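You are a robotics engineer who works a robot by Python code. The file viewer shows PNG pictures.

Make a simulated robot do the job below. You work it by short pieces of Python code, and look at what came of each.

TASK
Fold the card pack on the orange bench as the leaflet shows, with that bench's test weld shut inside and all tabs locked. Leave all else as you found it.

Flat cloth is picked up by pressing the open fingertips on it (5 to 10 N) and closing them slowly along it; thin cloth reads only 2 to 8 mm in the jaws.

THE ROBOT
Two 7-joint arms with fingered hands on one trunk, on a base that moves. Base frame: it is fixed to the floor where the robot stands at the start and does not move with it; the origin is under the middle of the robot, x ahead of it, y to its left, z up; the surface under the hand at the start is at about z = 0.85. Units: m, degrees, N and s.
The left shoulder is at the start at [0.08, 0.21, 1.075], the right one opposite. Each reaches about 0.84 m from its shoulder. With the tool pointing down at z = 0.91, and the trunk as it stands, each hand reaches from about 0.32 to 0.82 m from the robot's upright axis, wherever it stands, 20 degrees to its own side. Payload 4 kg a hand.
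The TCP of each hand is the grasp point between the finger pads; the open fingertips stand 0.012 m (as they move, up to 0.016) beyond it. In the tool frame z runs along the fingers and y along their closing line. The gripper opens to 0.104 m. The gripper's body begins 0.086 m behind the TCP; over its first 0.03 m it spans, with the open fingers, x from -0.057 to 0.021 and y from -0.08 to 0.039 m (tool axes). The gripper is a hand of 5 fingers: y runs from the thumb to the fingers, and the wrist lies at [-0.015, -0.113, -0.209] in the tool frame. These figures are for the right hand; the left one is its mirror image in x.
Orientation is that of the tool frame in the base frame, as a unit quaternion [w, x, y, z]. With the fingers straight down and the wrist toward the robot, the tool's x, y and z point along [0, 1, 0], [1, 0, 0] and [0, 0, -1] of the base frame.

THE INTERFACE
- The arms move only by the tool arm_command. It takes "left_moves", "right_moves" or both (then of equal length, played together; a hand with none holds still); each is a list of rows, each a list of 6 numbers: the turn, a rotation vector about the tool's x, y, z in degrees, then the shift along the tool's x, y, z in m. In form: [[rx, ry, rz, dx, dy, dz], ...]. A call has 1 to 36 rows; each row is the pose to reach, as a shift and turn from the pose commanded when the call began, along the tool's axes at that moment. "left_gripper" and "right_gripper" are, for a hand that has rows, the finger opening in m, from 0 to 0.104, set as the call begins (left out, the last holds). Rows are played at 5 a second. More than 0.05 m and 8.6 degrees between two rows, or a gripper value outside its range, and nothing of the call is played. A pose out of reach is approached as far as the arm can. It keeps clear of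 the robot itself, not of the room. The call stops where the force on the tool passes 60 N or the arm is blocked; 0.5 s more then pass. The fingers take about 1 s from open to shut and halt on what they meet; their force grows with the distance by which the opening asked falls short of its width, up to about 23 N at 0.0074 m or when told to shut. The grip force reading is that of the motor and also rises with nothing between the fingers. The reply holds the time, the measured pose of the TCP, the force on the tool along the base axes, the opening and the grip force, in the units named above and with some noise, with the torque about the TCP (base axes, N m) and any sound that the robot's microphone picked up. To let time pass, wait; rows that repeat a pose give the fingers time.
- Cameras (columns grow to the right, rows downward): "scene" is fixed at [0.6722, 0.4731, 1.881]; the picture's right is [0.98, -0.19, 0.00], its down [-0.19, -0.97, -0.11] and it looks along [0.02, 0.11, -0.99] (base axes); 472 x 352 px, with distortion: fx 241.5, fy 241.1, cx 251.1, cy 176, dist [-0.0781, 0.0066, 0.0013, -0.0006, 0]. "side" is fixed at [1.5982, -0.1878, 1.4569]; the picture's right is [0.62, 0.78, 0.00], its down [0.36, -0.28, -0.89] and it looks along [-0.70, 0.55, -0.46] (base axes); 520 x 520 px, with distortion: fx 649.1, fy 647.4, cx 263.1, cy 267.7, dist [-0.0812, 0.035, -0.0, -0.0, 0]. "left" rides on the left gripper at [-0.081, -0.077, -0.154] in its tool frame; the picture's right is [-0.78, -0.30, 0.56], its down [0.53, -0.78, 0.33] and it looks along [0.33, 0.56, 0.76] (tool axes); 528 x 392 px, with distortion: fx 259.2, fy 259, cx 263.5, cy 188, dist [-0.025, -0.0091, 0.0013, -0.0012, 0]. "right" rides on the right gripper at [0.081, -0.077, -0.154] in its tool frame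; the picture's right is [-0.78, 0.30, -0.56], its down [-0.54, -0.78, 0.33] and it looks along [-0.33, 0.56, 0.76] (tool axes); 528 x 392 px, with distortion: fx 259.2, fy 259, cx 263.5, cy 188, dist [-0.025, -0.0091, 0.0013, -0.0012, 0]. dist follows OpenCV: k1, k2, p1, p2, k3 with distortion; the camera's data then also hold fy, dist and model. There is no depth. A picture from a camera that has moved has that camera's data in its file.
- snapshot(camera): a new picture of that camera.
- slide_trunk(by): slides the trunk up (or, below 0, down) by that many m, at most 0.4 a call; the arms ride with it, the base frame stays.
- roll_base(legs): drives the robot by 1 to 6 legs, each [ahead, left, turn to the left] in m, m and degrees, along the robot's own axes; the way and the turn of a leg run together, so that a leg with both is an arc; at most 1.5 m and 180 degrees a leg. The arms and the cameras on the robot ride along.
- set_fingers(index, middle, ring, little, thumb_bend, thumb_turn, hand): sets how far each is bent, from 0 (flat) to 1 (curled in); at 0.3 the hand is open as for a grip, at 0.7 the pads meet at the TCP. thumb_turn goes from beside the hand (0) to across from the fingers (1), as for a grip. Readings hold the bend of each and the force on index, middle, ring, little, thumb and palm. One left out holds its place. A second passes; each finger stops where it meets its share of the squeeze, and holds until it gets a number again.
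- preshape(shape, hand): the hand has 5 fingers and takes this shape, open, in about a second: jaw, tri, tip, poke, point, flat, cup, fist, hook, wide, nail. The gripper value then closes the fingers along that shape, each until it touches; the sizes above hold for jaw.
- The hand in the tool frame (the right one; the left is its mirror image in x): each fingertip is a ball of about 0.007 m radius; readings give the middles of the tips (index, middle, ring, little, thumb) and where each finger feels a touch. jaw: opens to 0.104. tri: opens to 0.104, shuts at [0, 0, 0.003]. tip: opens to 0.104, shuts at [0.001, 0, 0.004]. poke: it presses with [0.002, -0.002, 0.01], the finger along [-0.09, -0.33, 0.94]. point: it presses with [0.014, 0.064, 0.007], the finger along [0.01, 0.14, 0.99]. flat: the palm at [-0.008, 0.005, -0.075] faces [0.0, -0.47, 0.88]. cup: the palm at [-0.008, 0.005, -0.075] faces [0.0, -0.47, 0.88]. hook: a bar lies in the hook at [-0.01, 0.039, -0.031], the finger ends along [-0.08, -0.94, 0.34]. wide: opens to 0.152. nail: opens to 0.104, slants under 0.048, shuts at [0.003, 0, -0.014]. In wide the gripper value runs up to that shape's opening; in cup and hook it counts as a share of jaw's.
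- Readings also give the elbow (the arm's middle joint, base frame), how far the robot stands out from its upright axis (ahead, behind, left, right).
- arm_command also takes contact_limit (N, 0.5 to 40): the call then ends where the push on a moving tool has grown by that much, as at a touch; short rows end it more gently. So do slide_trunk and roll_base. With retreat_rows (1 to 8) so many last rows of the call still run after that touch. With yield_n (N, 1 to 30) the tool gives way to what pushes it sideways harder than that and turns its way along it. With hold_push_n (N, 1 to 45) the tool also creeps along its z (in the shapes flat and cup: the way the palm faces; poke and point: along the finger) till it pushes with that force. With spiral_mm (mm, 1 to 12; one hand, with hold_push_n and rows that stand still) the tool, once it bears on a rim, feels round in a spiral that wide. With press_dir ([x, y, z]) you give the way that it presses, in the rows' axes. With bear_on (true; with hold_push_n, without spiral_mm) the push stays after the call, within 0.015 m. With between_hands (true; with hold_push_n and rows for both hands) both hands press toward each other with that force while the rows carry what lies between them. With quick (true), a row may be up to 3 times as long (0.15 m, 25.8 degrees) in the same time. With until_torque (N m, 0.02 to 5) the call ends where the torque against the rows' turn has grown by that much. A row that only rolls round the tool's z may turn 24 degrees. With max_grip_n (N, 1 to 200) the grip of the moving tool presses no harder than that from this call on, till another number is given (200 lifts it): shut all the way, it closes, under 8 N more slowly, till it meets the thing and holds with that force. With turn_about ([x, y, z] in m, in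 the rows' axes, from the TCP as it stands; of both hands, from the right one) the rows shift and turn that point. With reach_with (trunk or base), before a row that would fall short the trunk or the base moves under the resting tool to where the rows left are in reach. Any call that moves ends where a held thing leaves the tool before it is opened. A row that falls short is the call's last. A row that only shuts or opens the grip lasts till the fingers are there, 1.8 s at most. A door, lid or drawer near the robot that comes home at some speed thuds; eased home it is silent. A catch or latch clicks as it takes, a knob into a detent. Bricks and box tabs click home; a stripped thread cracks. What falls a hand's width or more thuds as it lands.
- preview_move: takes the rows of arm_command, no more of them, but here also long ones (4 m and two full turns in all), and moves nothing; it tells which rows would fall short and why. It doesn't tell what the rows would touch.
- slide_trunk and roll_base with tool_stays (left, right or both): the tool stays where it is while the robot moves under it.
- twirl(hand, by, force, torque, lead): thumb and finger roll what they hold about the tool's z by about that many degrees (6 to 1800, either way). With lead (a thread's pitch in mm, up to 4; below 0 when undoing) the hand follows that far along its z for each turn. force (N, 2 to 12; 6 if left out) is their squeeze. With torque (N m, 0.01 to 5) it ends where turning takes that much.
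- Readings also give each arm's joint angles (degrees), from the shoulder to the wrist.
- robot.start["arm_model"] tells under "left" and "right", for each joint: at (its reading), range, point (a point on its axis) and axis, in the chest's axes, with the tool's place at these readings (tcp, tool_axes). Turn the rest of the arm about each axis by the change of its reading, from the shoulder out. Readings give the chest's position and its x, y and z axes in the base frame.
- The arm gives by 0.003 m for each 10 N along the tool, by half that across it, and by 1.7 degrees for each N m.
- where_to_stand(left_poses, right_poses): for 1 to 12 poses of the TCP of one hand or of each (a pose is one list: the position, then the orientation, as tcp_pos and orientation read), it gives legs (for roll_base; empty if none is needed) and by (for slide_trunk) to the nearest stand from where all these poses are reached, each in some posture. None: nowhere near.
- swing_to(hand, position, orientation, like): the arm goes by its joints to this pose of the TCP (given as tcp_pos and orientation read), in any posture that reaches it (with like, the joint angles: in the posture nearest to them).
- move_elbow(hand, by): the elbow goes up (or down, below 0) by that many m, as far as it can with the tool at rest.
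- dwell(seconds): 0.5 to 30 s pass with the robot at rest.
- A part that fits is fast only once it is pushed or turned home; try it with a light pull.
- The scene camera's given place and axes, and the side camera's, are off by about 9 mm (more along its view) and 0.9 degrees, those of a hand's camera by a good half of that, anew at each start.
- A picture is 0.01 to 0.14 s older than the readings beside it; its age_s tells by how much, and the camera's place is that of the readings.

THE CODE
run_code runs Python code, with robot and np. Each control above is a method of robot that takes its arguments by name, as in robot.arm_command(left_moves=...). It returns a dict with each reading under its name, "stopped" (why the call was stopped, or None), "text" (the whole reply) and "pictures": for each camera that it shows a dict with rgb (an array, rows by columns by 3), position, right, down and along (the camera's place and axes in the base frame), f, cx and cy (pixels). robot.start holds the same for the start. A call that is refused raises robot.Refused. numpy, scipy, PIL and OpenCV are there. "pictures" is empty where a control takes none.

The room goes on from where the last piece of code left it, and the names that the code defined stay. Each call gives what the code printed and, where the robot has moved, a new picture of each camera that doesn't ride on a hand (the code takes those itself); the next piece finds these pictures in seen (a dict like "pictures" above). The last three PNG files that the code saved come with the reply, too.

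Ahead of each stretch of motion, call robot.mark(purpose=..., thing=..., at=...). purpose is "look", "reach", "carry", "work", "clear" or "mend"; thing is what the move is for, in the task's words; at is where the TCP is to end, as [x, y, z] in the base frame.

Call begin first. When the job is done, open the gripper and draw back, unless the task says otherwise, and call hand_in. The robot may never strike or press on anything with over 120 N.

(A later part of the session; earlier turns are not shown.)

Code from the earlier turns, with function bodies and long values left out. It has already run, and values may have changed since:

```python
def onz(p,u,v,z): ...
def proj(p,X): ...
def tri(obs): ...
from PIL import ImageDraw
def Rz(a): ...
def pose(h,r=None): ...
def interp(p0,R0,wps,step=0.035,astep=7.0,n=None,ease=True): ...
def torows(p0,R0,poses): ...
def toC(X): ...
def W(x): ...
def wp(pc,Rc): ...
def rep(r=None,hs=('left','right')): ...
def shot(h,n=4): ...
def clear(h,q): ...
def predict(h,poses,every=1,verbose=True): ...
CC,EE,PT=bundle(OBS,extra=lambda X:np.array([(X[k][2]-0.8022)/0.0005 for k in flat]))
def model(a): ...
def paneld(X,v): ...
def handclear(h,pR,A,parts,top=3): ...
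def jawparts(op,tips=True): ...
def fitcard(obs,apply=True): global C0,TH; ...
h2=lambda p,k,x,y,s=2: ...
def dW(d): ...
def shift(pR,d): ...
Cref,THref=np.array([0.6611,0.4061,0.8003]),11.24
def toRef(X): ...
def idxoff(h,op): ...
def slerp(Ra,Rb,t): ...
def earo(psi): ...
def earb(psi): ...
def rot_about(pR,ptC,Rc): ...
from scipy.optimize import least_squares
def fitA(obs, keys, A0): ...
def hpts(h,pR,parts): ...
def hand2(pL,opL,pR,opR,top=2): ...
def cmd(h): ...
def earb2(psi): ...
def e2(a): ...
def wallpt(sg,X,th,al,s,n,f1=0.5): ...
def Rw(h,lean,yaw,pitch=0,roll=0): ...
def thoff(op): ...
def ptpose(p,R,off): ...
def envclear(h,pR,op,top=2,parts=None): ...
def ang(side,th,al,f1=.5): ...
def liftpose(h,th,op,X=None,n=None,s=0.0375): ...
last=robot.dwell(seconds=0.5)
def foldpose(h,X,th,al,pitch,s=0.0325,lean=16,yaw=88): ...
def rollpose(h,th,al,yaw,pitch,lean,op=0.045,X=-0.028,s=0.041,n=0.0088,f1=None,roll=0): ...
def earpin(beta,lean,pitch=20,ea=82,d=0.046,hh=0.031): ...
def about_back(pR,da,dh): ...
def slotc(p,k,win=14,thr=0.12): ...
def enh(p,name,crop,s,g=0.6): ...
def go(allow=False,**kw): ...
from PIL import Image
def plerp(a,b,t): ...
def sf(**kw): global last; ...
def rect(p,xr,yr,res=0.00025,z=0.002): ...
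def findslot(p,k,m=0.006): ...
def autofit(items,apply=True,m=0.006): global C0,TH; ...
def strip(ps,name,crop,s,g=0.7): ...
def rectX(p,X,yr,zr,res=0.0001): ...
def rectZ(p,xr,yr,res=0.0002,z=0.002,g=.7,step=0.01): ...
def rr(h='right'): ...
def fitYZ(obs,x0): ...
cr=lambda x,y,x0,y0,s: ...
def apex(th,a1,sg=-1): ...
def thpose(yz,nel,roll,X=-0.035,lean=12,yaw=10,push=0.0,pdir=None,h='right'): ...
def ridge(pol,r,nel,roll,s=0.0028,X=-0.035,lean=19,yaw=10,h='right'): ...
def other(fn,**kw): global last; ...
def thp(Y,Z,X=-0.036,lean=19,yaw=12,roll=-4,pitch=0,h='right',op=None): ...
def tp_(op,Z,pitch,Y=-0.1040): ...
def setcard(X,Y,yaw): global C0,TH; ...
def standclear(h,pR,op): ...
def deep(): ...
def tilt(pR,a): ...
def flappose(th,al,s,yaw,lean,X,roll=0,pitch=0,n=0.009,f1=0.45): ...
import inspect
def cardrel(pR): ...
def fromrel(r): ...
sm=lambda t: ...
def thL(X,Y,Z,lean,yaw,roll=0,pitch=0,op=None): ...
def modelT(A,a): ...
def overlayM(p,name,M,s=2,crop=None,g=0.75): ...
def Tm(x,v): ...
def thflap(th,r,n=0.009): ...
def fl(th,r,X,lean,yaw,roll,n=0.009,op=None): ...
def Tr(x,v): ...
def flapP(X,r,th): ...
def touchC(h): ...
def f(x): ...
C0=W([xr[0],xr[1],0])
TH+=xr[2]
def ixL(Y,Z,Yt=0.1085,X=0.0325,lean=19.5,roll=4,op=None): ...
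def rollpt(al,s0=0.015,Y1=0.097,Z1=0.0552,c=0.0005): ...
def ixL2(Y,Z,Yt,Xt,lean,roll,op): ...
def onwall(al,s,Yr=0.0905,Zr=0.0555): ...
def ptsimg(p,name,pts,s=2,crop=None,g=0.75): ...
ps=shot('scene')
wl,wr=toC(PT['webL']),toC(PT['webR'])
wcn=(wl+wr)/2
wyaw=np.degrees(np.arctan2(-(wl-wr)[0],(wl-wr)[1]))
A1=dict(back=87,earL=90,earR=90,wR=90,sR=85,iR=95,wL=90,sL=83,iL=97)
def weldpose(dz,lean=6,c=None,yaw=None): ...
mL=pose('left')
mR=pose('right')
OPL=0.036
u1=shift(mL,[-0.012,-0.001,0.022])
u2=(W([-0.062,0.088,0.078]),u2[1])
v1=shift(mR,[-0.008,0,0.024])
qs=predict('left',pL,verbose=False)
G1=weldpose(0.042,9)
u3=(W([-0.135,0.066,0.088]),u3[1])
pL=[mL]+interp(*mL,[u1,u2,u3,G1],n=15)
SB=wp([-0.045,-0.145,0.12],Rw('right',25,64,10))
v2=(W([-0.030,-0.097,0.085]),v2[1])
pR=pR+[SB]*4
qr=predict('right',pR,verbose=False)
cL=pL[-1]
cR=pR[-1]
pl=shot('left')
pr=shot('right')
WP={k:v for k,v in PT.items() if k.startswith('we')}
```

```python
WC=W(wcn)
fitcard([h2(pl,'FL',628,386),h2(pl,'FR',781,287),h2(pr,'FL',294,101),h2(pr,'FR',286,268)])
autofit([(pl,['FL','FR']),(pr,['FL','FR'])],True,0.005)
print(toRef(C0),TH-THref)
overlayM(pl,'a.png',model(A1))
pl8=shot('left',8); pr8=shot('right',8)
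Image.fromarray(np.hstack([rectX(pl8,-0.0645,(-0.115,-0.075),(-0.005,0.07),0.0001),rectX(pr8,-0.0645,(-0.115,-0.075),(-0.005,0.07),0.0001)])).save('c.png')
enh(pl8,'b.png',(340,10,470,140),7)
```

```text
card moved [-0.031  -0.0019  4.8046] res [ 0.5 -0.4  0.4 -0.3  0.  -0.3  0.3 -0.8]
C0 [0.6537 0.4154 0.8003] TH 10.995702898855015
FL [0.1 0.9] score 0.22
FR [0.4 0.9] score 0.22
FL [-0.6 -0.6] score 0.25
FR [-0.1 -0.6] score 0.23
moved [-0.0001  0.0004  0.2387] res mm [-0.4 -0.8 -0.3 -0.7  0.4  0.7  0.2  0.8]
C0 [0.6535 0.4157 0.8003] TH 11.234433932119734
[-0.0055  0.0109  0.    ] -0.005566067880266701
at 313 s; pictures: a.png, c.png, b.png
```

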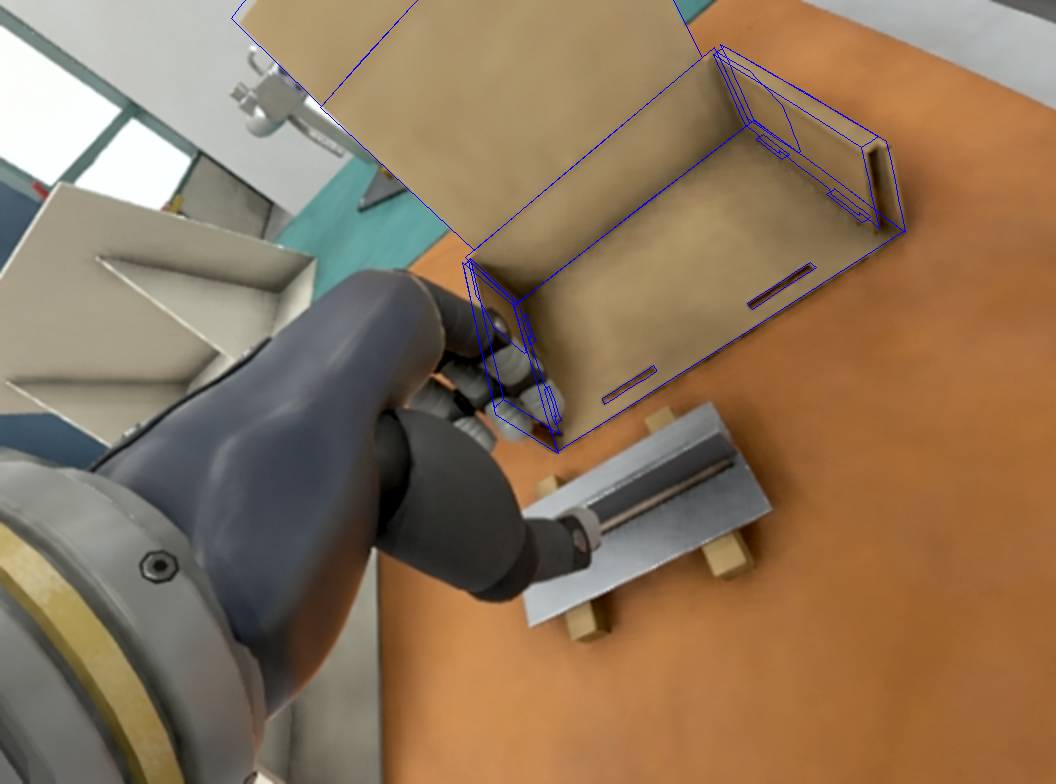

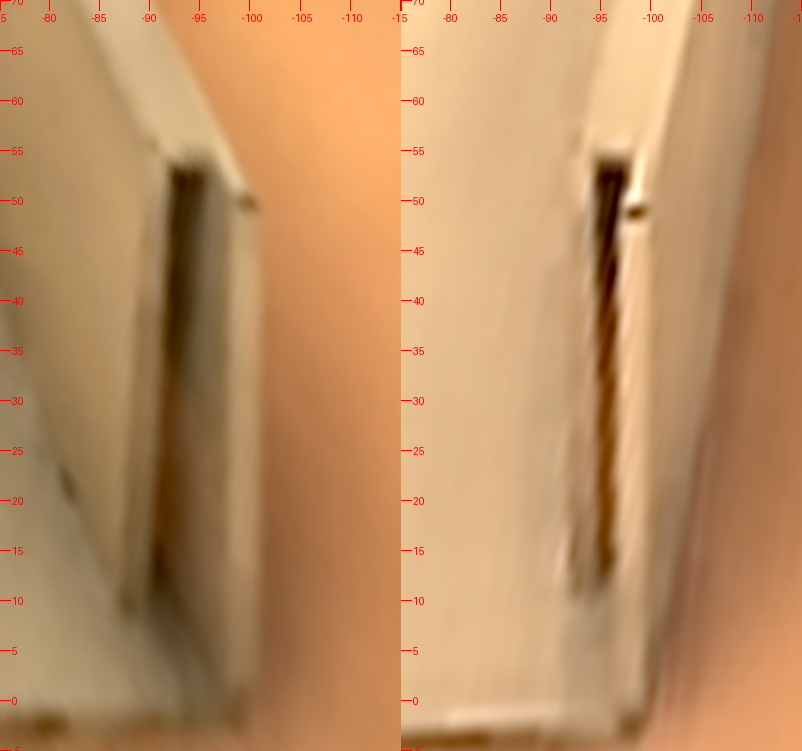

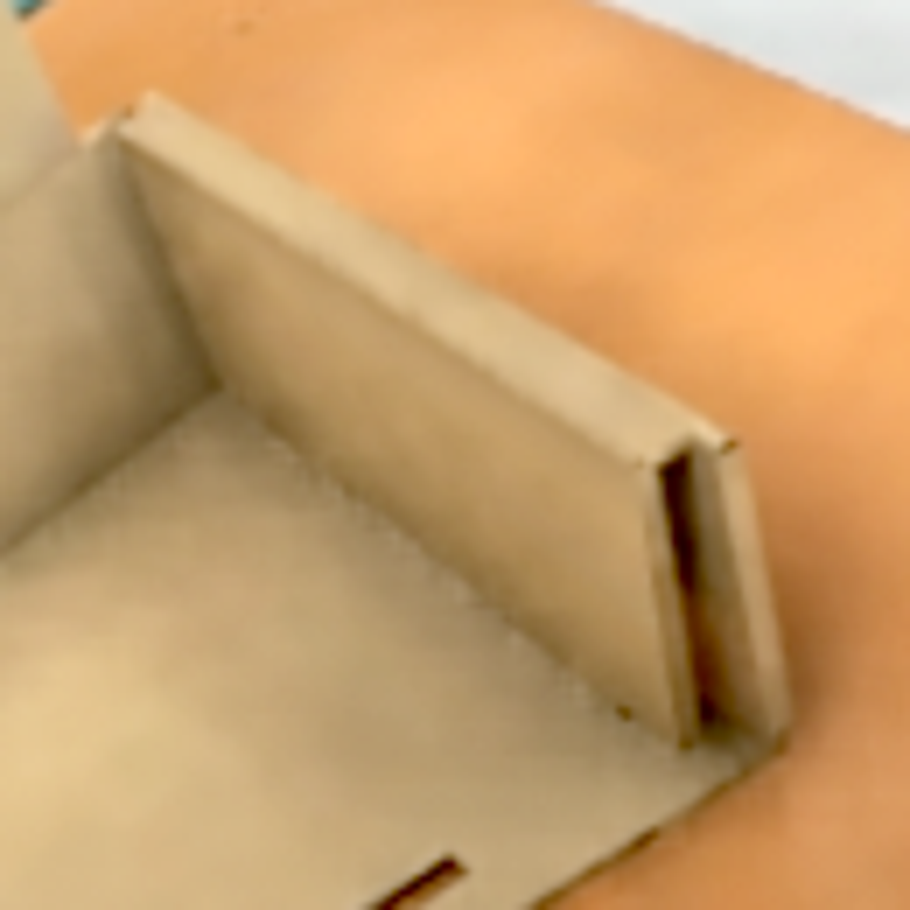

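```python
wl,wr=toC(PT['webL']),toC(PT['webR']); wcn=(wl+wr)/2; wyaw=np.degrees(np.arctan2(-(wl-wr)[0],(wl-wr)[1])); print(wcn,wyaw)
for x,y in ((-0.12,0.03),(-0.09,0.008),(-0.04,0.005),(0.015,0.005)):
    print(x,y,hand2(weldpose(-0.01 if x>0 else 0.015,9,[x,y,0],0),0.004,cR,0.036,1))
G2=weldpose(0,9)
print(toC(G2[0]),toC(cL[0]),[toC(G2[0]+G2[1]@o).round(4) for o in (idxoff('left',0.003),thoff(0.003),idxoff('left',0.036),thoff(0.036))])
P_=weldpose(-0.010,9,[0.015,0.005,0],0)
print(handclear('left',P_,A1,jawparts(0.004),3),handclear('left',P_,A1,jawparts(0.03),3))
ptsimg(pr,'a.png',WP,6,(0,0,140,70)); ptsimg(pl,'b.png',WP,5,(250,180,410,330))
```

```text
[-0.1257  0.0706  0.0405] -1.1576206455862788
-0.12 0.03 [(0.055, 'cam', 'cam')]
-0.09 0.008 [(0.029, 'cam', 'cam')]
-0.04 0.005 [(0.037, 'cam', 'cam')]
0.015 0.005 [(0.018, 'cam', 'palm')]
[-0.1264  0.0666  0.034 ] [-0.1264  0.0666  0.076 ] [array([-0.117 ,  0.0604,  0.0314]), array([-0.1348,  0.0668,  0.0296]), array([-0.1007,  0.0601,  0.034 ]), array([-0.1511,  0.0671,  0.027 ])]
[(0.01, 'th', 'base'), (0.012, 'idx_tip', 'base'), (0.012, 'mid_tip', 'base')] [(0.007, 'th', 'base'), (0.009, 'idx_up', 'lid'), (0.009, 'mid_up', 'lid')]
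at 313 s; pictures: a.png, b.png
```

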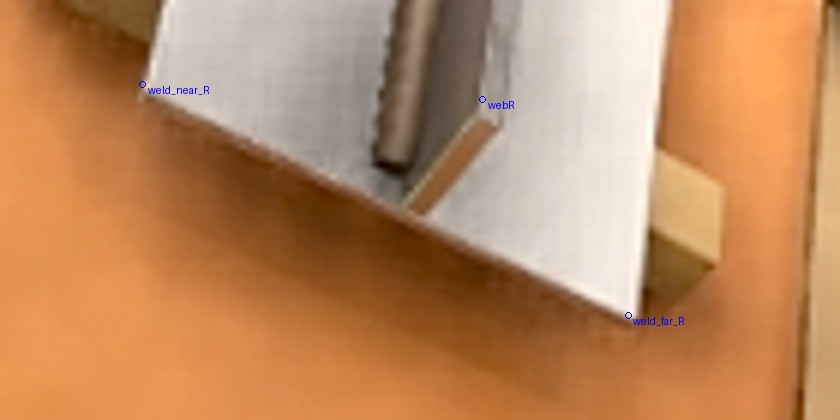

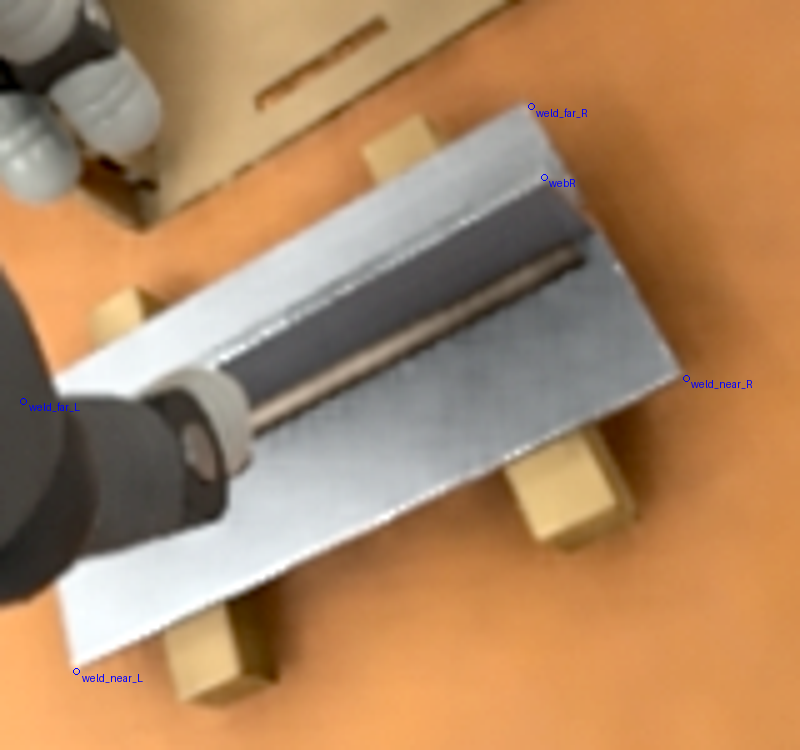

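```python
G2=weldpose(-0.001,9)
pa=interp(*cL,[G2],n=4)
robot.mark(purpose='reach',thing='test weld',at=[float(v) for v in G2[0]])
go(left_moves=torows(*cL,pa),left_gripper=0.026); cL=pa[-1]
rr('left')
go(left_moves=[[0]*6],left_gripper=0.0,max_grip_n=20,allow=True)
rr('left'); print(touchC('left'), last['stopped'])
pl=shot('left'); pr=shot('right')
ptsimg(pl,'a.png',WP); ptsimg(pr,'b.png',WP,4,(0,0,200,140))
```

```text
t 313.8 left tcp [-0.128   0.0656  0.0328] F [ 0.7 -0.5  0.9] ff [0.0, 0.1, 0.0, 0.0, 1.2, 0.0] bend [0.6, 0.59, 0.6, 0.6, 0.6, 1.0] w 0.0253
  tips [[-0.1071, 0.0593, 0.032], [-0.1066, 0.0765, 0.0325], [-0.1068, 0.092, 0.0364], [-0.1061, 0.1075, 0.0489], [-0.1477, 0.0652, 0.0261]]
  touch [None, None, None, None, [-0.003, -0.0236, 0.0123]]
t 315.1 left tcp [-0.1275  0.0656  0.0328] F [-0.4  0.2 -0.4] ff [3.9, 0.8, 1.2, 0.2, 5.7, 0.1] bend [0.7, 0.7, 0.71, 0.71, 0.69, 1.0] w 0.0
  tips [[-0.1224, 0.0591, 0.0299], [-0.1213, 0.0771, 0.0296], [-0.1231, 0.0924, 0.0329], [-0.1259, 0.1075, 0.0457], [-0.1359, 0.0656, 0.0278]]
  touch [[-0.006, 0.0003, 0.0039], [0.0105, -0.0008, 0.0029], [0.0265, -0.0009, 0.0001], None, [0.0001, -0.0027, 0.0045]]
[[-0.1267, 0.0596, 0.029], [-0.1277, 0.0761, 0.0299], [-0.128, 0.0921, 0.0327], None, [-0.1294, 0.0657, 0.0279]] None
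at 315 s; pictures: scene, side, a.png, b.png
```

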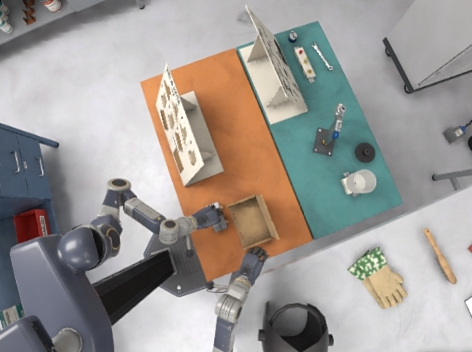

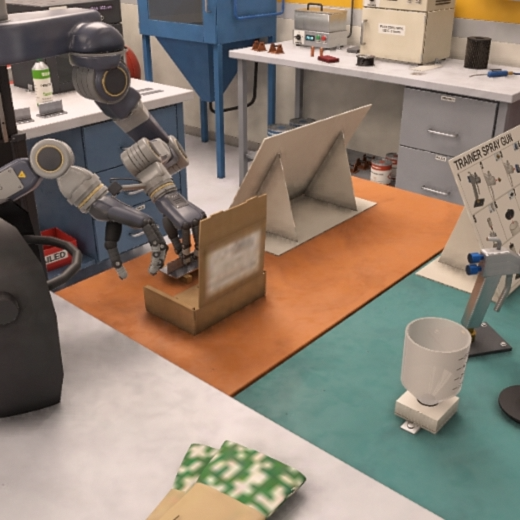

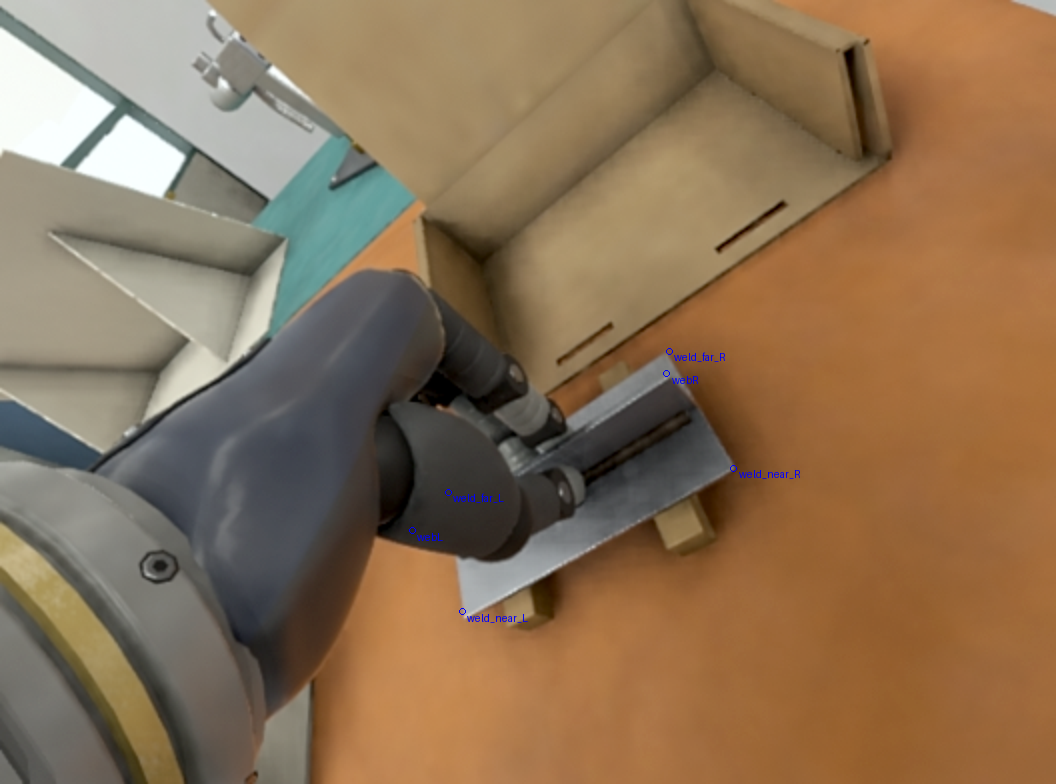

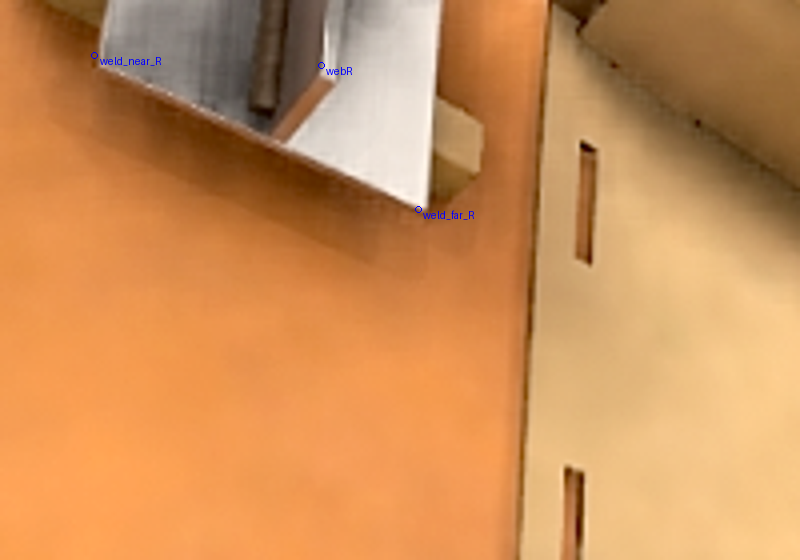

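```python
def wpz(x,y,dz,yaw): return weldpose(-0.001+dz,9,[x,y,0],yaw)
ws=[wpz(wcn[0],wcn[1],0.012,wyaw),wpz(wcn[0],wcn[1]-0.012,0.021,wyaw),wpz(-0.119,0.028,0.023,-0.5),wpz(-0.100,0.012,0.021,0),wpz(-0.05,0.010,0.012,0),wpz(-0.005,0.010,0.004,0),wpz(0.011,0.010,-0.001,0)]
pa=interp(*cL,ws,step=0.022)+[wpz(0.013,0.010,-0.006,0)]
print(len(pa)); qs=predict('left',pa,verbose=False); print([clear('left',q)[0][0] for q in qs][::3],[hand2(p,0.003,cR,0.036,1)[0][0] for p in pa])
print([(toC(p[0])*1000).round().tolist() for p in pa])
robot.mark(purpose='carry',thing='test weld',at=[float(v) for v in wpz(0.013,0.010,-0.011,0)[0]])
go(left_moves=torows(*cL,pa),allow=True); cL=pose('left') if last['stopped'] else pa[-1]
rr('left'); print(touchC('left'), last['stopped'])
pl=shot('left'); pr=shot('right')
overlayM(pl,'a.png',model(A1)); overlayM(pr,'b.png',model(A1))
```

```text
11
[np.float64(0.131), np.float64(0.154), np.float64(0.114), np.float64(0.091)] [0.096, 0.077, 0.055, 0.036, 0.03, 0.033, 0.042, 0.038, 0.024, 0.018, 0.019]
[[-126.0, 67.0, 44.0], [-125.0, 49.0, 54.0], [-120.0, 28.0, 56.0], [-106.0, 12.0, 55.0], [-86.0, 7.0, 51.0], [-64.0, 7.0, 47.0], [-43.0, 6.0, 44.0], [-21.0, 6.0, 40.0], [0.0, 6.0, 35.0], [10.0, 6.0, 32.0], [12.0, 6.0, 27.0]]
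t 318.5 left tcp [0.0112 0.0049 0.0271] F [ 1.   0.1 -2.8] ff [13.2, 4.0, 2.1, 0.0, 19.5, 0.1] bend [0.7, 0.71, 0.71, 0.72, 0.69, 1.0] w 0.0
  tips [[0.0177, -0.0017, 0.0235], [0.0163, 0.0151, 0.0246], [0.0128, 0.0316, 0.0269], [0.0117, 0.0466, 0.0407], [0.0061, 0.0038, 0.024]]
  touch [[-0.0077, 0.0016, 0.0031], [0.0108, -0.0009, 0.0023], [0.0273, -0.0031, -0.0016], None, [-0.0013, -0.0015, 0.0028]]
[[0.0133, -0.0028, 0.0243], [0.0107, 0.0157, 0.0247], [0.0079, 0.0322, 0.0282], None, [0.0102, 0.0036, 0.0241]] None
at 318 s; pictures: scene, side, a.png, b.png
```

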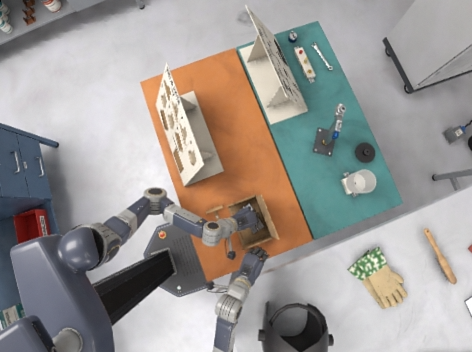

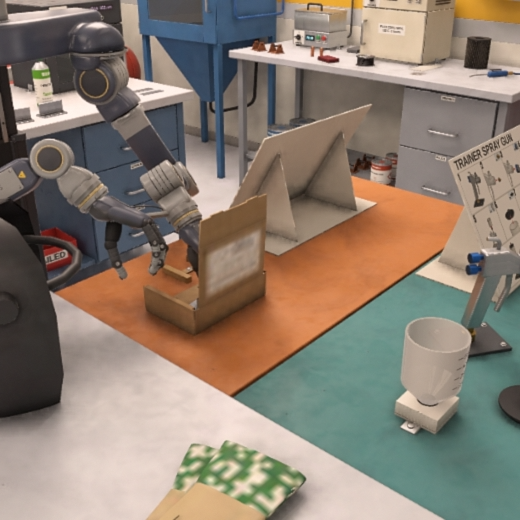

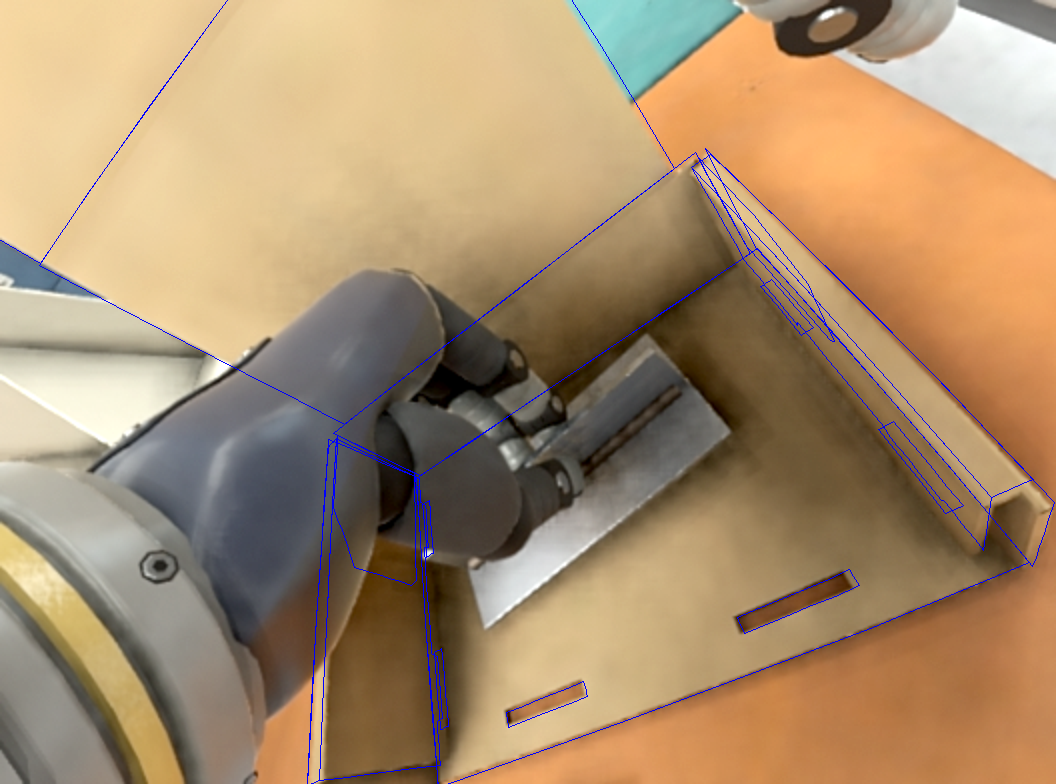

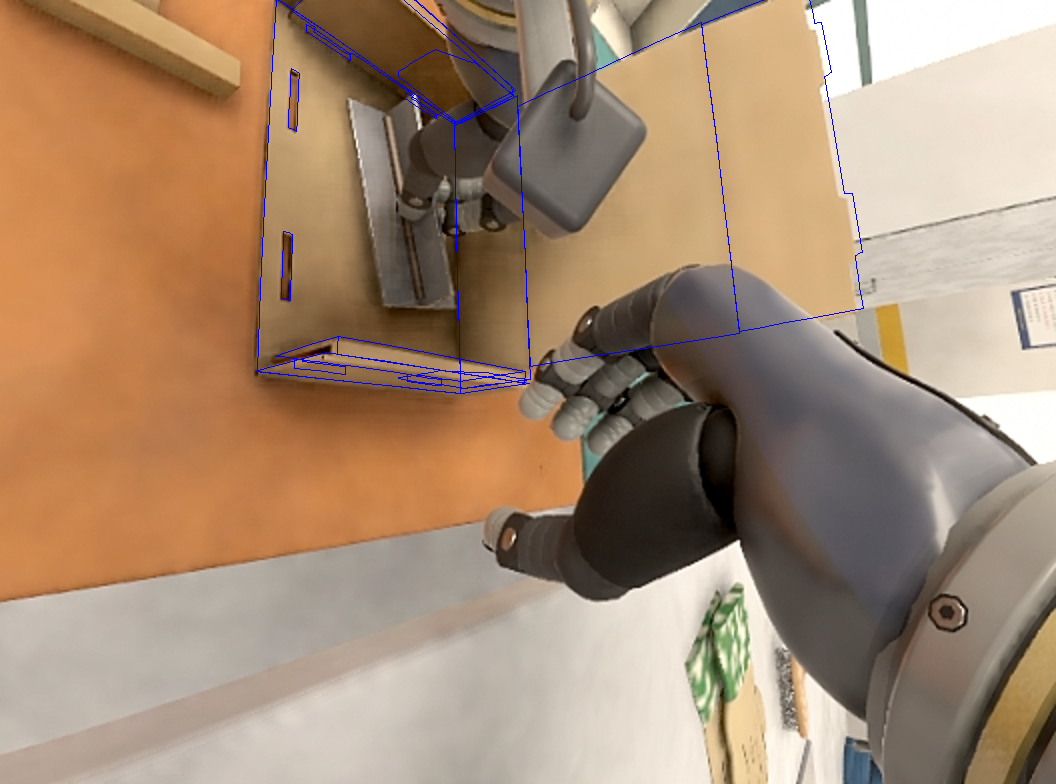

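```python
def onZ(p,x,y,z,s=2): 
    return toC(onz(p,x/s-.5,y/s-.5,0.8003+z))
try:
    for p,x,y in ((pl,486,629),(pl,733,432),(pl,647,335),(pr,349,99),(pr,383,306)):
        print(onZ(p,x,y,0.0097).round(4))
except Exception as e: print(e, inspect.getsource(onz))
```

```text
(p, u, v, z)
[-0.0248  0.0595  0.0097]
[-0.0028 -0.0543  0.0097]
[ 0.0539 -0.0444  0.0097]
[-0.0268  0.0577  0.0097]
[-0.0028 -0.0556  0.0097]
at 318 s; pictures: none, as the robot has not moved
```

```python
Pd=wpz(0.015,0.010,-0.012,-9)
print(handclear('left',Pd,A1,jawparts(0.002),3),handclear('left',Pd,A1,jawparts(0.018),3),hand2(Pd,0.003,cR,0.036,1))
m=plerp(cL,Pd,1.0); m=(m[0]+[0,0,0.004],m[1])
pa=[plerp(cL,m,0.4),plerp(cL,m,0.8),plerp(m,Pd,0.4),Pd]
robot.mark(purpose='carry',thing='test weld',at=[float(v) for v in Pd[0]])
go(left_moves=torows(*cL,pa),allow=True); cL=pose('left') if last['stopped'] else pa[-1]
rr('left'); print(touchC('left'), last['stopped'])
pl=shot('left'); pr=shot('right'); pd=shot('side')
overlayM(pl,'a.png',model(A1)); overlayM(pr,'b.png',model(A1),4,(300,0,480,200)); overlayM(pd,'c.png',model(A1),5,(130,180,290,345))
```

```text
[(0.007, 'th', 'base'), (0.009, 'idx_tip', 'base'), (0.009, 'mid_tip', 'base')] [(0.005, 'th', 'base'), (0.009, 'little_up', 'lid'), (0.009, 'ring_up', 'lid')] [(0.038, 'cam', 'palm')]
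t 319.8 left tcp [0.0134 0.0059 0.0216] F [-0.2 -0.8 -0.6] ff [12.8, 3.9, 3.2, 0.0, 19.3, 0.1] bend [0.7, 0.71, 0.71, 0.72, 0.69, 1.0] w 0.0
  tips [[0.0181, -0.0031, 0.019], [0.02, 0.0152, 0.0191], [0.019, 0.032, 0.0214], [0.0202, 0.047, 0.0352], [0.0071, 0.0048, 0.0188]]
  touch [[-0.008, 0.0016, 0.0033], [0.011, -0.0006, 0.0019], [0.026, -0.0023, -0.0009], None, [-0.0018, -0.0018, 0.0019]]
[[0.0142, -0.0023, 0.0186], [0.0148, 0.0168, 0.0196], [0.015, 0.032, 0.0221], None, [0.0116, 0.0044, 0.0194]] None
at 320 s; pictures: scene, side, a.png, b.png, c.png
```

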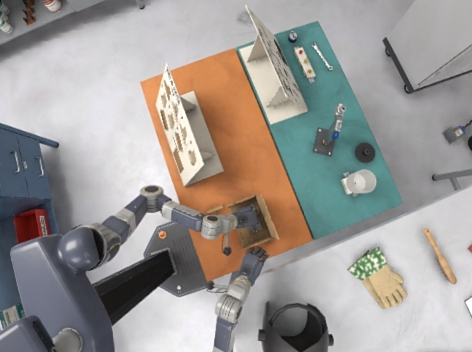

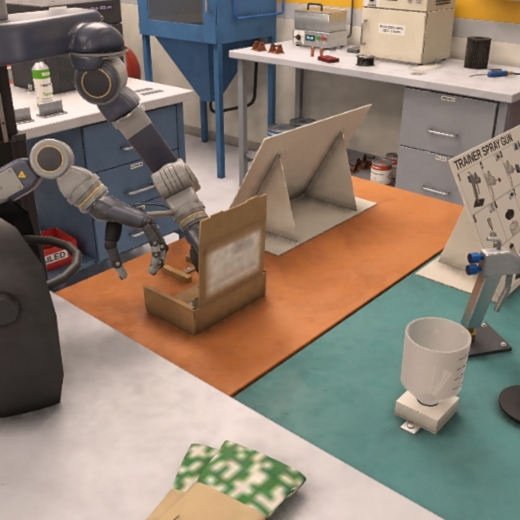

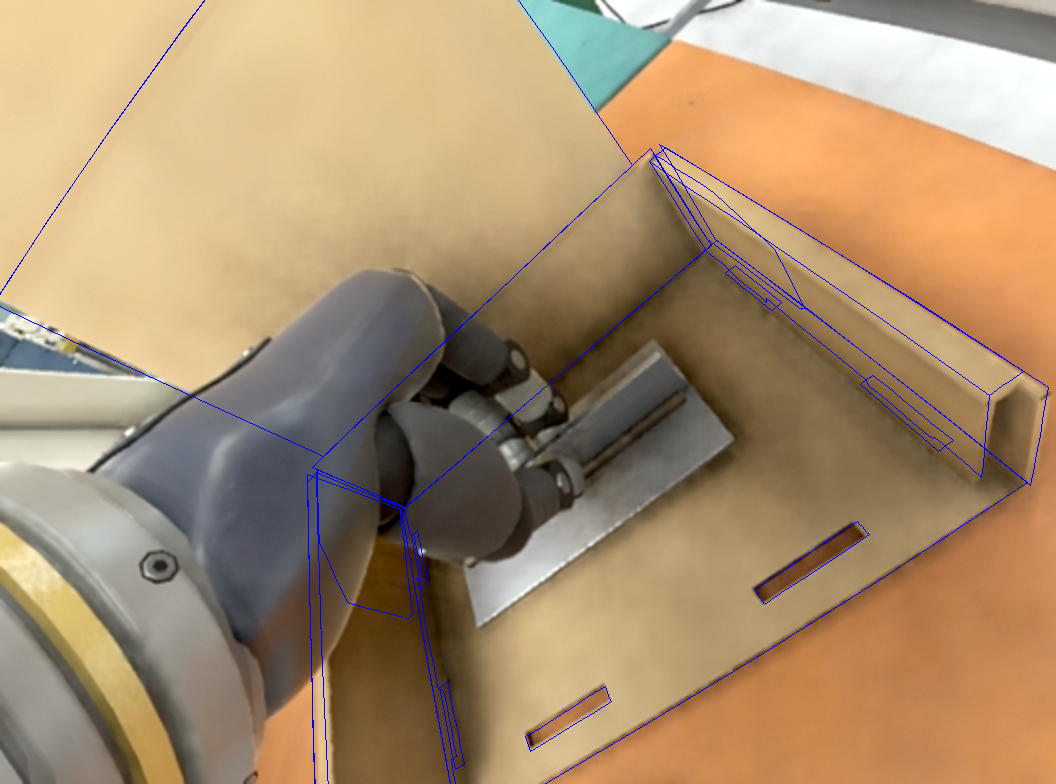

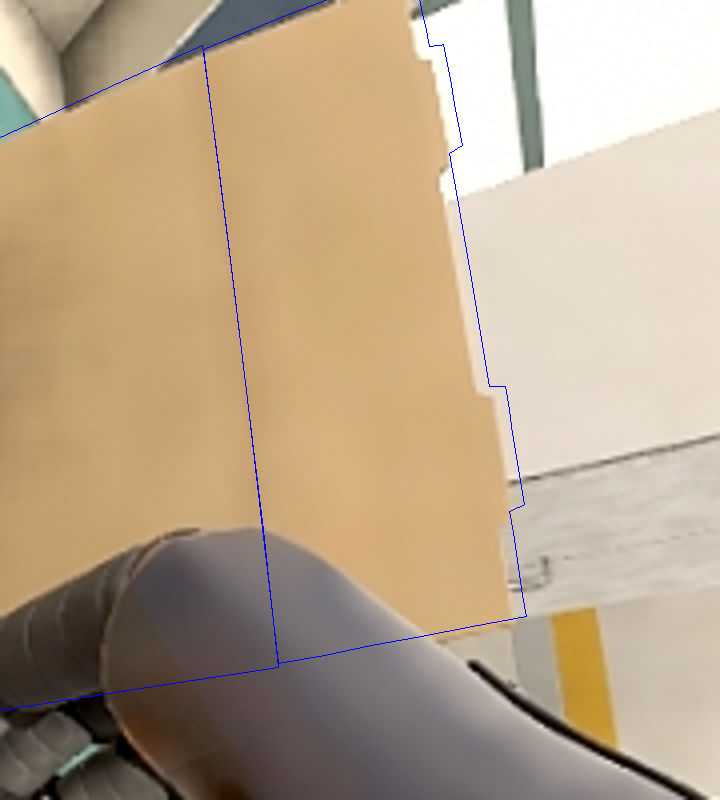

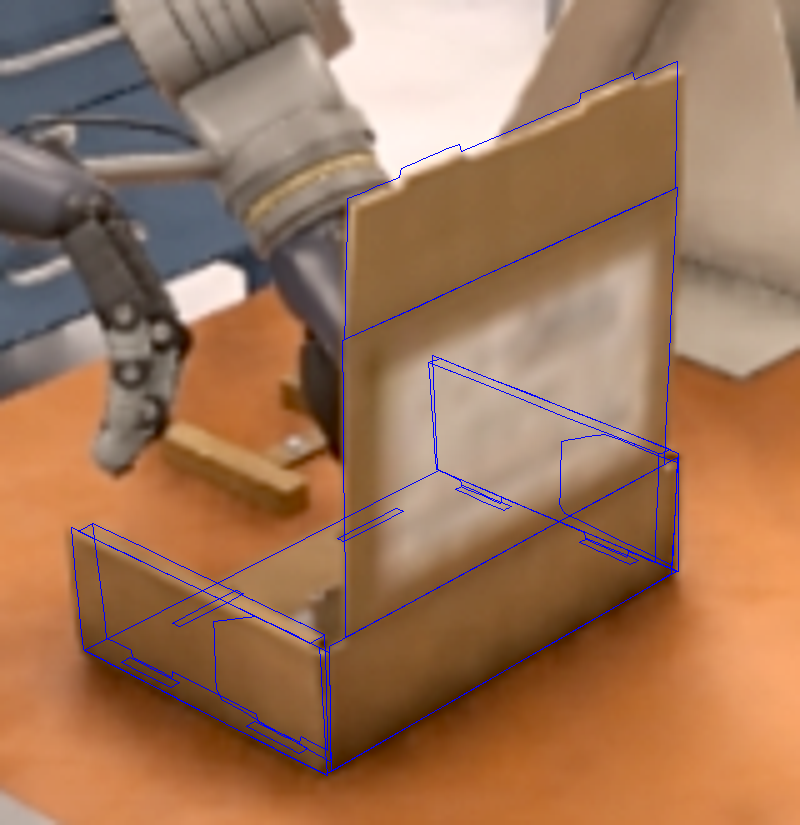

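```python
X_,e=tri([(pr,*cr(513,623,300,0,4)),(pd,*cr(351,206,130,180,5))]); print(toC(X_).round(4),np.round(e,4))
def fitXZ(obs,x0):
    def f(v): return np.concatenate([np.ravel(proj(p,W(np.array([v[0],Y,v[1]]))))-[u,w] for p,Y,u,w in obs])
    s=least_squares(f,x0,x_scale=0.001); print(s.x.round(4),s.fun.round(1)); return s.x
fitXZ([(pr,-0.084,*cr(513,623,300,0,4)),(pd,-0.084,*cr(351,206,130,180,5)),(pd,0.084,*cr(684,67,130,180,5)),(pr,-0.03,*cr(477,395,300,0,4)),(pr,0.03,*cr(440,172,300,0,4))],[0.078,0.227])
print(model(A1)['flap'][1])
Hh=np.array([0.0693,0.056])
uu=lambda a:np.array([-np.sin(np.radians(a)),np.cos(np.radians(a))])
nn=lambda a:np.array([np.cos(np.radians(a)),np.sin(np.radians(a))])
def Kp(phi): return Hh+0.1185*uu(phi)
def Alid(phi,th): return dict(A1,lid=phi+3,flap=th)
def pinchpose(phi,th,lean,s=0.039,Y=0.008,dr=0.0):
    E=Kp(phi)+s*uu(phi+th); E=E-dr*uu(phi)
    return ptpose([E[0],Y,E[1]],Rw('left',lean,0),np.array([0,0,0.0035]))
seq=[(-4,0,24),(-1,15,28),(2,30,35),(5,45,43),(7,60,50),(8,75,55)]
path=interp(*cL,[shift(cL,[-0.02,0,0.08]),shift(pinchpose(-4,0,24),[-0.04,0,0.02]),pinchpose(-4,0,24)])
for phi,th,lean in seq:
    p=pinchpose(phi,th,lean); path+=interp(*path[-1],[p]); q=predict('left',path,verbose=False)[-1]
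    print(phi,th,toC(p[0]).round(3),q.round(0),clear('left',q)[0],handclear('left',p,Alid(phi,th),jawparts(0.002),4),hand2(p,0.002,cR,0.036,1))
```

```text
[ 0.0799 -0.0844  0.2248] [0.0003 0.0003]
[0.0819 0.2246] [ 0.1 -0.2  1.   0.5  0.2  0.7  0.2  0.3 -0.3 -1.3]
[ 0.0783 -0.084   0.2272]
-4 0 [0.079 0.008 0.216] [ 27.  55. -57. 102.   9. -82.  44.] (np.float64(0.05), 'elbow', 'stand') [(-0.006, 'little_tip', 'flap'), (-0.002, 'ring_tip', 'flap'), (0.0, 'idx_tip', 'flap'), (0.0, 'mid_tip', 'flap')] [(0.07, 'cam', 'wrist')]
-1 15 [0.06  0.008 0.215] [ 30.  51. -61. 109.   3. -81.  46.] (np.float64(0.056), 'elbow', 'stand') [(-0.003, 'little_tip', 'flap'), (-0.0, 'ring_tip', 'flap'), (0.001, 'idx_tip', 'flap'), (0.001, 'mid_tip', 'flap')] [(0.059, 'cam', 'wrist')]
2 30 [0.042 0.008 0.21 ] [ 35.  44. -67. 115.  -8. -76.  48.] (np.float64(0.072), 'elbow', 'stand') [(-0.0, 'little_tip', 'flap'), (0.0, 'ring_tip', 'flap'), (0.001, 'idx_tip', 'flap'), (0.001, 'mid_tip', 'flap')] [(0.049, 'cam', 'wrist')]
5 45 [0.027 0.008 0.202] [ 43.  34. -77. 118. -23. -67.  52.] (np.float64(0.099), 'elbow', 'stand') [(0.0, 'idx_tip', 'flap'), (0.0, 'mid_tip', 'flap'), (0.001, 'ring_tip', 'flap'), (0.001, 'th', 'flap')] [(0.041, 'cam', 'cam')]
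7 60 [0.016 0.008 0.191] [ 54.  28. -91. 118. -39. -58.  59.] (np.float64(0.128), 'elbow', 'stand') [(-0.0, 'idx_tip', 'flap'), (-0.0, 'mid_tip', 'flap'), (0.001, 'ring_tip', 'flap'), (0.001, 'th', 'flap')] [(0.027, 'cam', 'cam')]
8 75 [0.011 0.008 0.18 ] [  63.   27. -103.  116.  -51.  -53.   70.] (np.float64(0.145), 'elbow', 'stand') [(-0.001, 'idx_tip', 'flap'), (-0.001, 'mid_tip', 'flap'), (0.0, 'th', 'flap'), (0.001, 'ring_tip', 'flap')] [(0.028, 'cam', 'cam')]
at 320 s; pictures: none, as the robot has not moved
```

```python
Hh=np.array([0.070,0.0545])
def modelL(phi,th):
    M=model(dict(A1,back=86)); K=Kp(phi); H=Hh
    f3=lambda q,y:[q[0],y,q[1]]
    M['lid']=np.array([f3(H,-.087),f3(K,-.087),f3(K,.087),f3(H,.087)])
    u=uu(phi+th)
    M['flap']=np.array([f3(K+s*u,y) for s,y in [(0,-.086),(.052,-.084),(.052,-.06),(.055,-.059),(.055,-.031),(.052,-.03),(.052,.03),(.055,.031),(.055,.059),(.052,.06),(.052,.084),(0,.086)]])
    return M
def hclear(h,pR,M,parts,top=3):
    p,R=pR;M={k:v for k,v in M.items() if not k.startswith('slot')};out=[];s=np.array([1 if h=='left' else -1,1,1])
    M['flap']=M['flap'][[0,1,10,11]]+np.array([0,0.002,0.002,0])[:,None]*(M['flap'][1]-M['flap'][0])/0.052
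    for n,sp in parts.items():
        b=min((paneld(toC(p+R@(c*s)),v)-r,k) for c,r in sp for k,v in M.items()); out.append((round(float(b[0]),3),n,b[1]))
    return sorted(out)[:top]
YP=0.010
PP=pinchpose(-3.7,0,24,0.038,YP)
a1=shift(cL,[-0.002,0,0.012]); a2=wp([0.000,0.008,0.075],Rw('left',14,3)); a3=wp([0.012,YP,0.17],Rw('left',22,0)); a4=wp([0.036,YP,0.234],Rw('left',24,0)); a5=wp([0.066,YP,0.244],Rw('left',24,0)); a6=shift(PP,[0,0,0.018])
pa=interp(*cL,[a1],n=1)+interp(*a1,[a2,a3,a4,a5,a6],step=0.03)
qs=predict('left',pa,verbose=False); M0=modelL(-3.7,0)
for p,q in zip(pa,qs): print(toC(p[0]).round(3),q.round(0),clear('left',q)[0],hclear('left',p,M0,jawparts(0.026),2),hand2(p,0.026,cR,0.036,1))
print(hclear('left',PP,M0,jawparts(0.026),4))
```

```text
[0.012 0.006 0.033] [ 43.  33. -73. 101.  10. -69.  33.] (np.float64(0.1), 'elbow', 'stand') [(0.01, 'little_up', 'lid'), (0.011, 'ring_up', 'lid')] [(0.034, 'cam', 'palm')]
[0.008 0.007 0.047] [ 42.  33. -73. 104.   6. -71.  35.] (np.float64(0.101), 'elbow', 'stand') [(0.018, 'little_up', 'lid'), (0.018, 'ring_up', 'lid')] [(0.032, 'cam', 'palm')]
[0.    0.008 0.074] [ 41.  32. -72. 109.   0. -76.  40.] (np.float64(0.1), 'elbow', 'stand') [(0.032, 'mid_up', 'lid'), (0.032, 'ring_up', 'lid')] [(0.031, 'cam', 'palm')]
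[0.003 0.009 0.102] [ 39.  35. -70. 111.   0. -79.  41.] (np.float64(0.092), 'elbow', 'stand') [(0.032, 'mid_up', 'lid'), (0.033, 'idx_up', 'lid')] [(0.032, 'cam', 'palm')]
[0.007 0.009 0.131] [ 37.  38. -68. 113.   1. -82.  42.] (np.float64(0.083), 'elbow', 'stand') [(0.033, 'idx_up', 'flap'), (0.033, 'mid_up', 'flap')] [(0.035, 'cam', 'palm')]
[0.011 0.01  0.159] [ 34.  41. -65. 115.   1. -85.  44.] (np.float64(0.075), 'elbow', 'stand') [(0.033, 'mid_up', 'flap'), (0.034, 'idx_up', 'flap')] [(0.045, 'cam', 'palm')]
[0.018 0.01  0.186] [ 32.  45. -62. 114.   3. -87.  44.] (np.float64(0.065), 'elbow', 'stand') [(0.029, 'idx_up', 'flap'), (0.029, 'mid_up', 'flap')] [(0.054, 'cam', 'wrist')]
[0.028 0.01  0.213] [ 29.  50. -58. 113.   6. -90.  44.] (np.float64(0.056), 'elbow', 'stand') [(0.023, 'idx_up', 'flap'), (0.023, 'mid_up', 'flap')] [(0.062, 'cam', 'wrist')]
[0.042 0.01  0.236] [ 27.  55. -55. 110.   9. -90.  43.] (np.float64(0.05), 'elbow', 'stand') [(0.016, 'idx_tip', 'flap'), (0.016, 'mid_tip', 'flap')] [(0.073, 'cam', 'wrist')]
[0.068 0.01  0.242] [ 26.  57. -53. 105.  11. -87.  42.] (np.float64(0.047), 'elbow', 'stand') [(0.014, 'idx_tip', 'flap'), (0.014, 'mid_tip', 'flap')] [(0.082, 'cam', 'wrist')]
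[0.079 0.01  0.232] [ 26.  56. -54. 103.  10. -84.  42.] (np.float64(0.048), 'elbow', 'stand') [(0.012, 'th', 'flap'), (0.013, 'idx_tip', 'flap')] [(0.081, 'cam', 'wrist')]
[(0.006, 'little_tip', 'flap'), (0.009, 'ring_tip', 'flap'), (0.01, 'th', 'flap'), (0.011, 'idx_tip', 'flap')]
at 320 s; pictures: none, as the robot has not moved
```

```python
robot.mark(purpose='clear',thing='test weld',at=[float(v) for v in a2[0]])
go(left_moves=[[0]*6],left_gripper=0.026,allow=True); print(last['left_grip_width'],last['stopped'])
if last['stopped']: cL=pose('left')
robot.mark(purpose='reach',thing="front flap of the card pack's lid",at=[float(v) for v in pa[-1][0]])
go(left_moves=torows(*cL,pa)); cL=pa[-1]
rep(hs=('left',))
pl=shot('left'); pr=shot('right'); pd=shot('side')
overlayM(pl,'a.png',M0); overlayM(pr,'b.png',M0); overlayM(pd,'c.png',M0,4,(110,130,300,345))
```

```text
0.0259 None
t 323.8 stopped None
left tcpC [0.0784 0.0119 0.2351] rot [  0.1 -24.3   0.1] F [-0.7 -0.1  0.3] w 0.0262 ff [0.0, 0.0, 0.0, 0.1, 0.1, 0.1] bend [0.6, 0.6, 0.6, 0.6, 0.59, 1.0]
   tipsC [[0.0979, 0.0058, 0.2398], [0.0979, 0.0231, 0.2391], [0.0966, 0.0388, 0.2429], [0.0936, 0.0533, 0.2549], [0.0608, 0.0116, 0.2241]] elC [-0.22  0.23  0.19] q [25.3, 56.9, -54.0, 103.2, 9.6, -85.4, 42.7]
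at 324 s; pictures: scene, side, a.png, b.png, c.png
```

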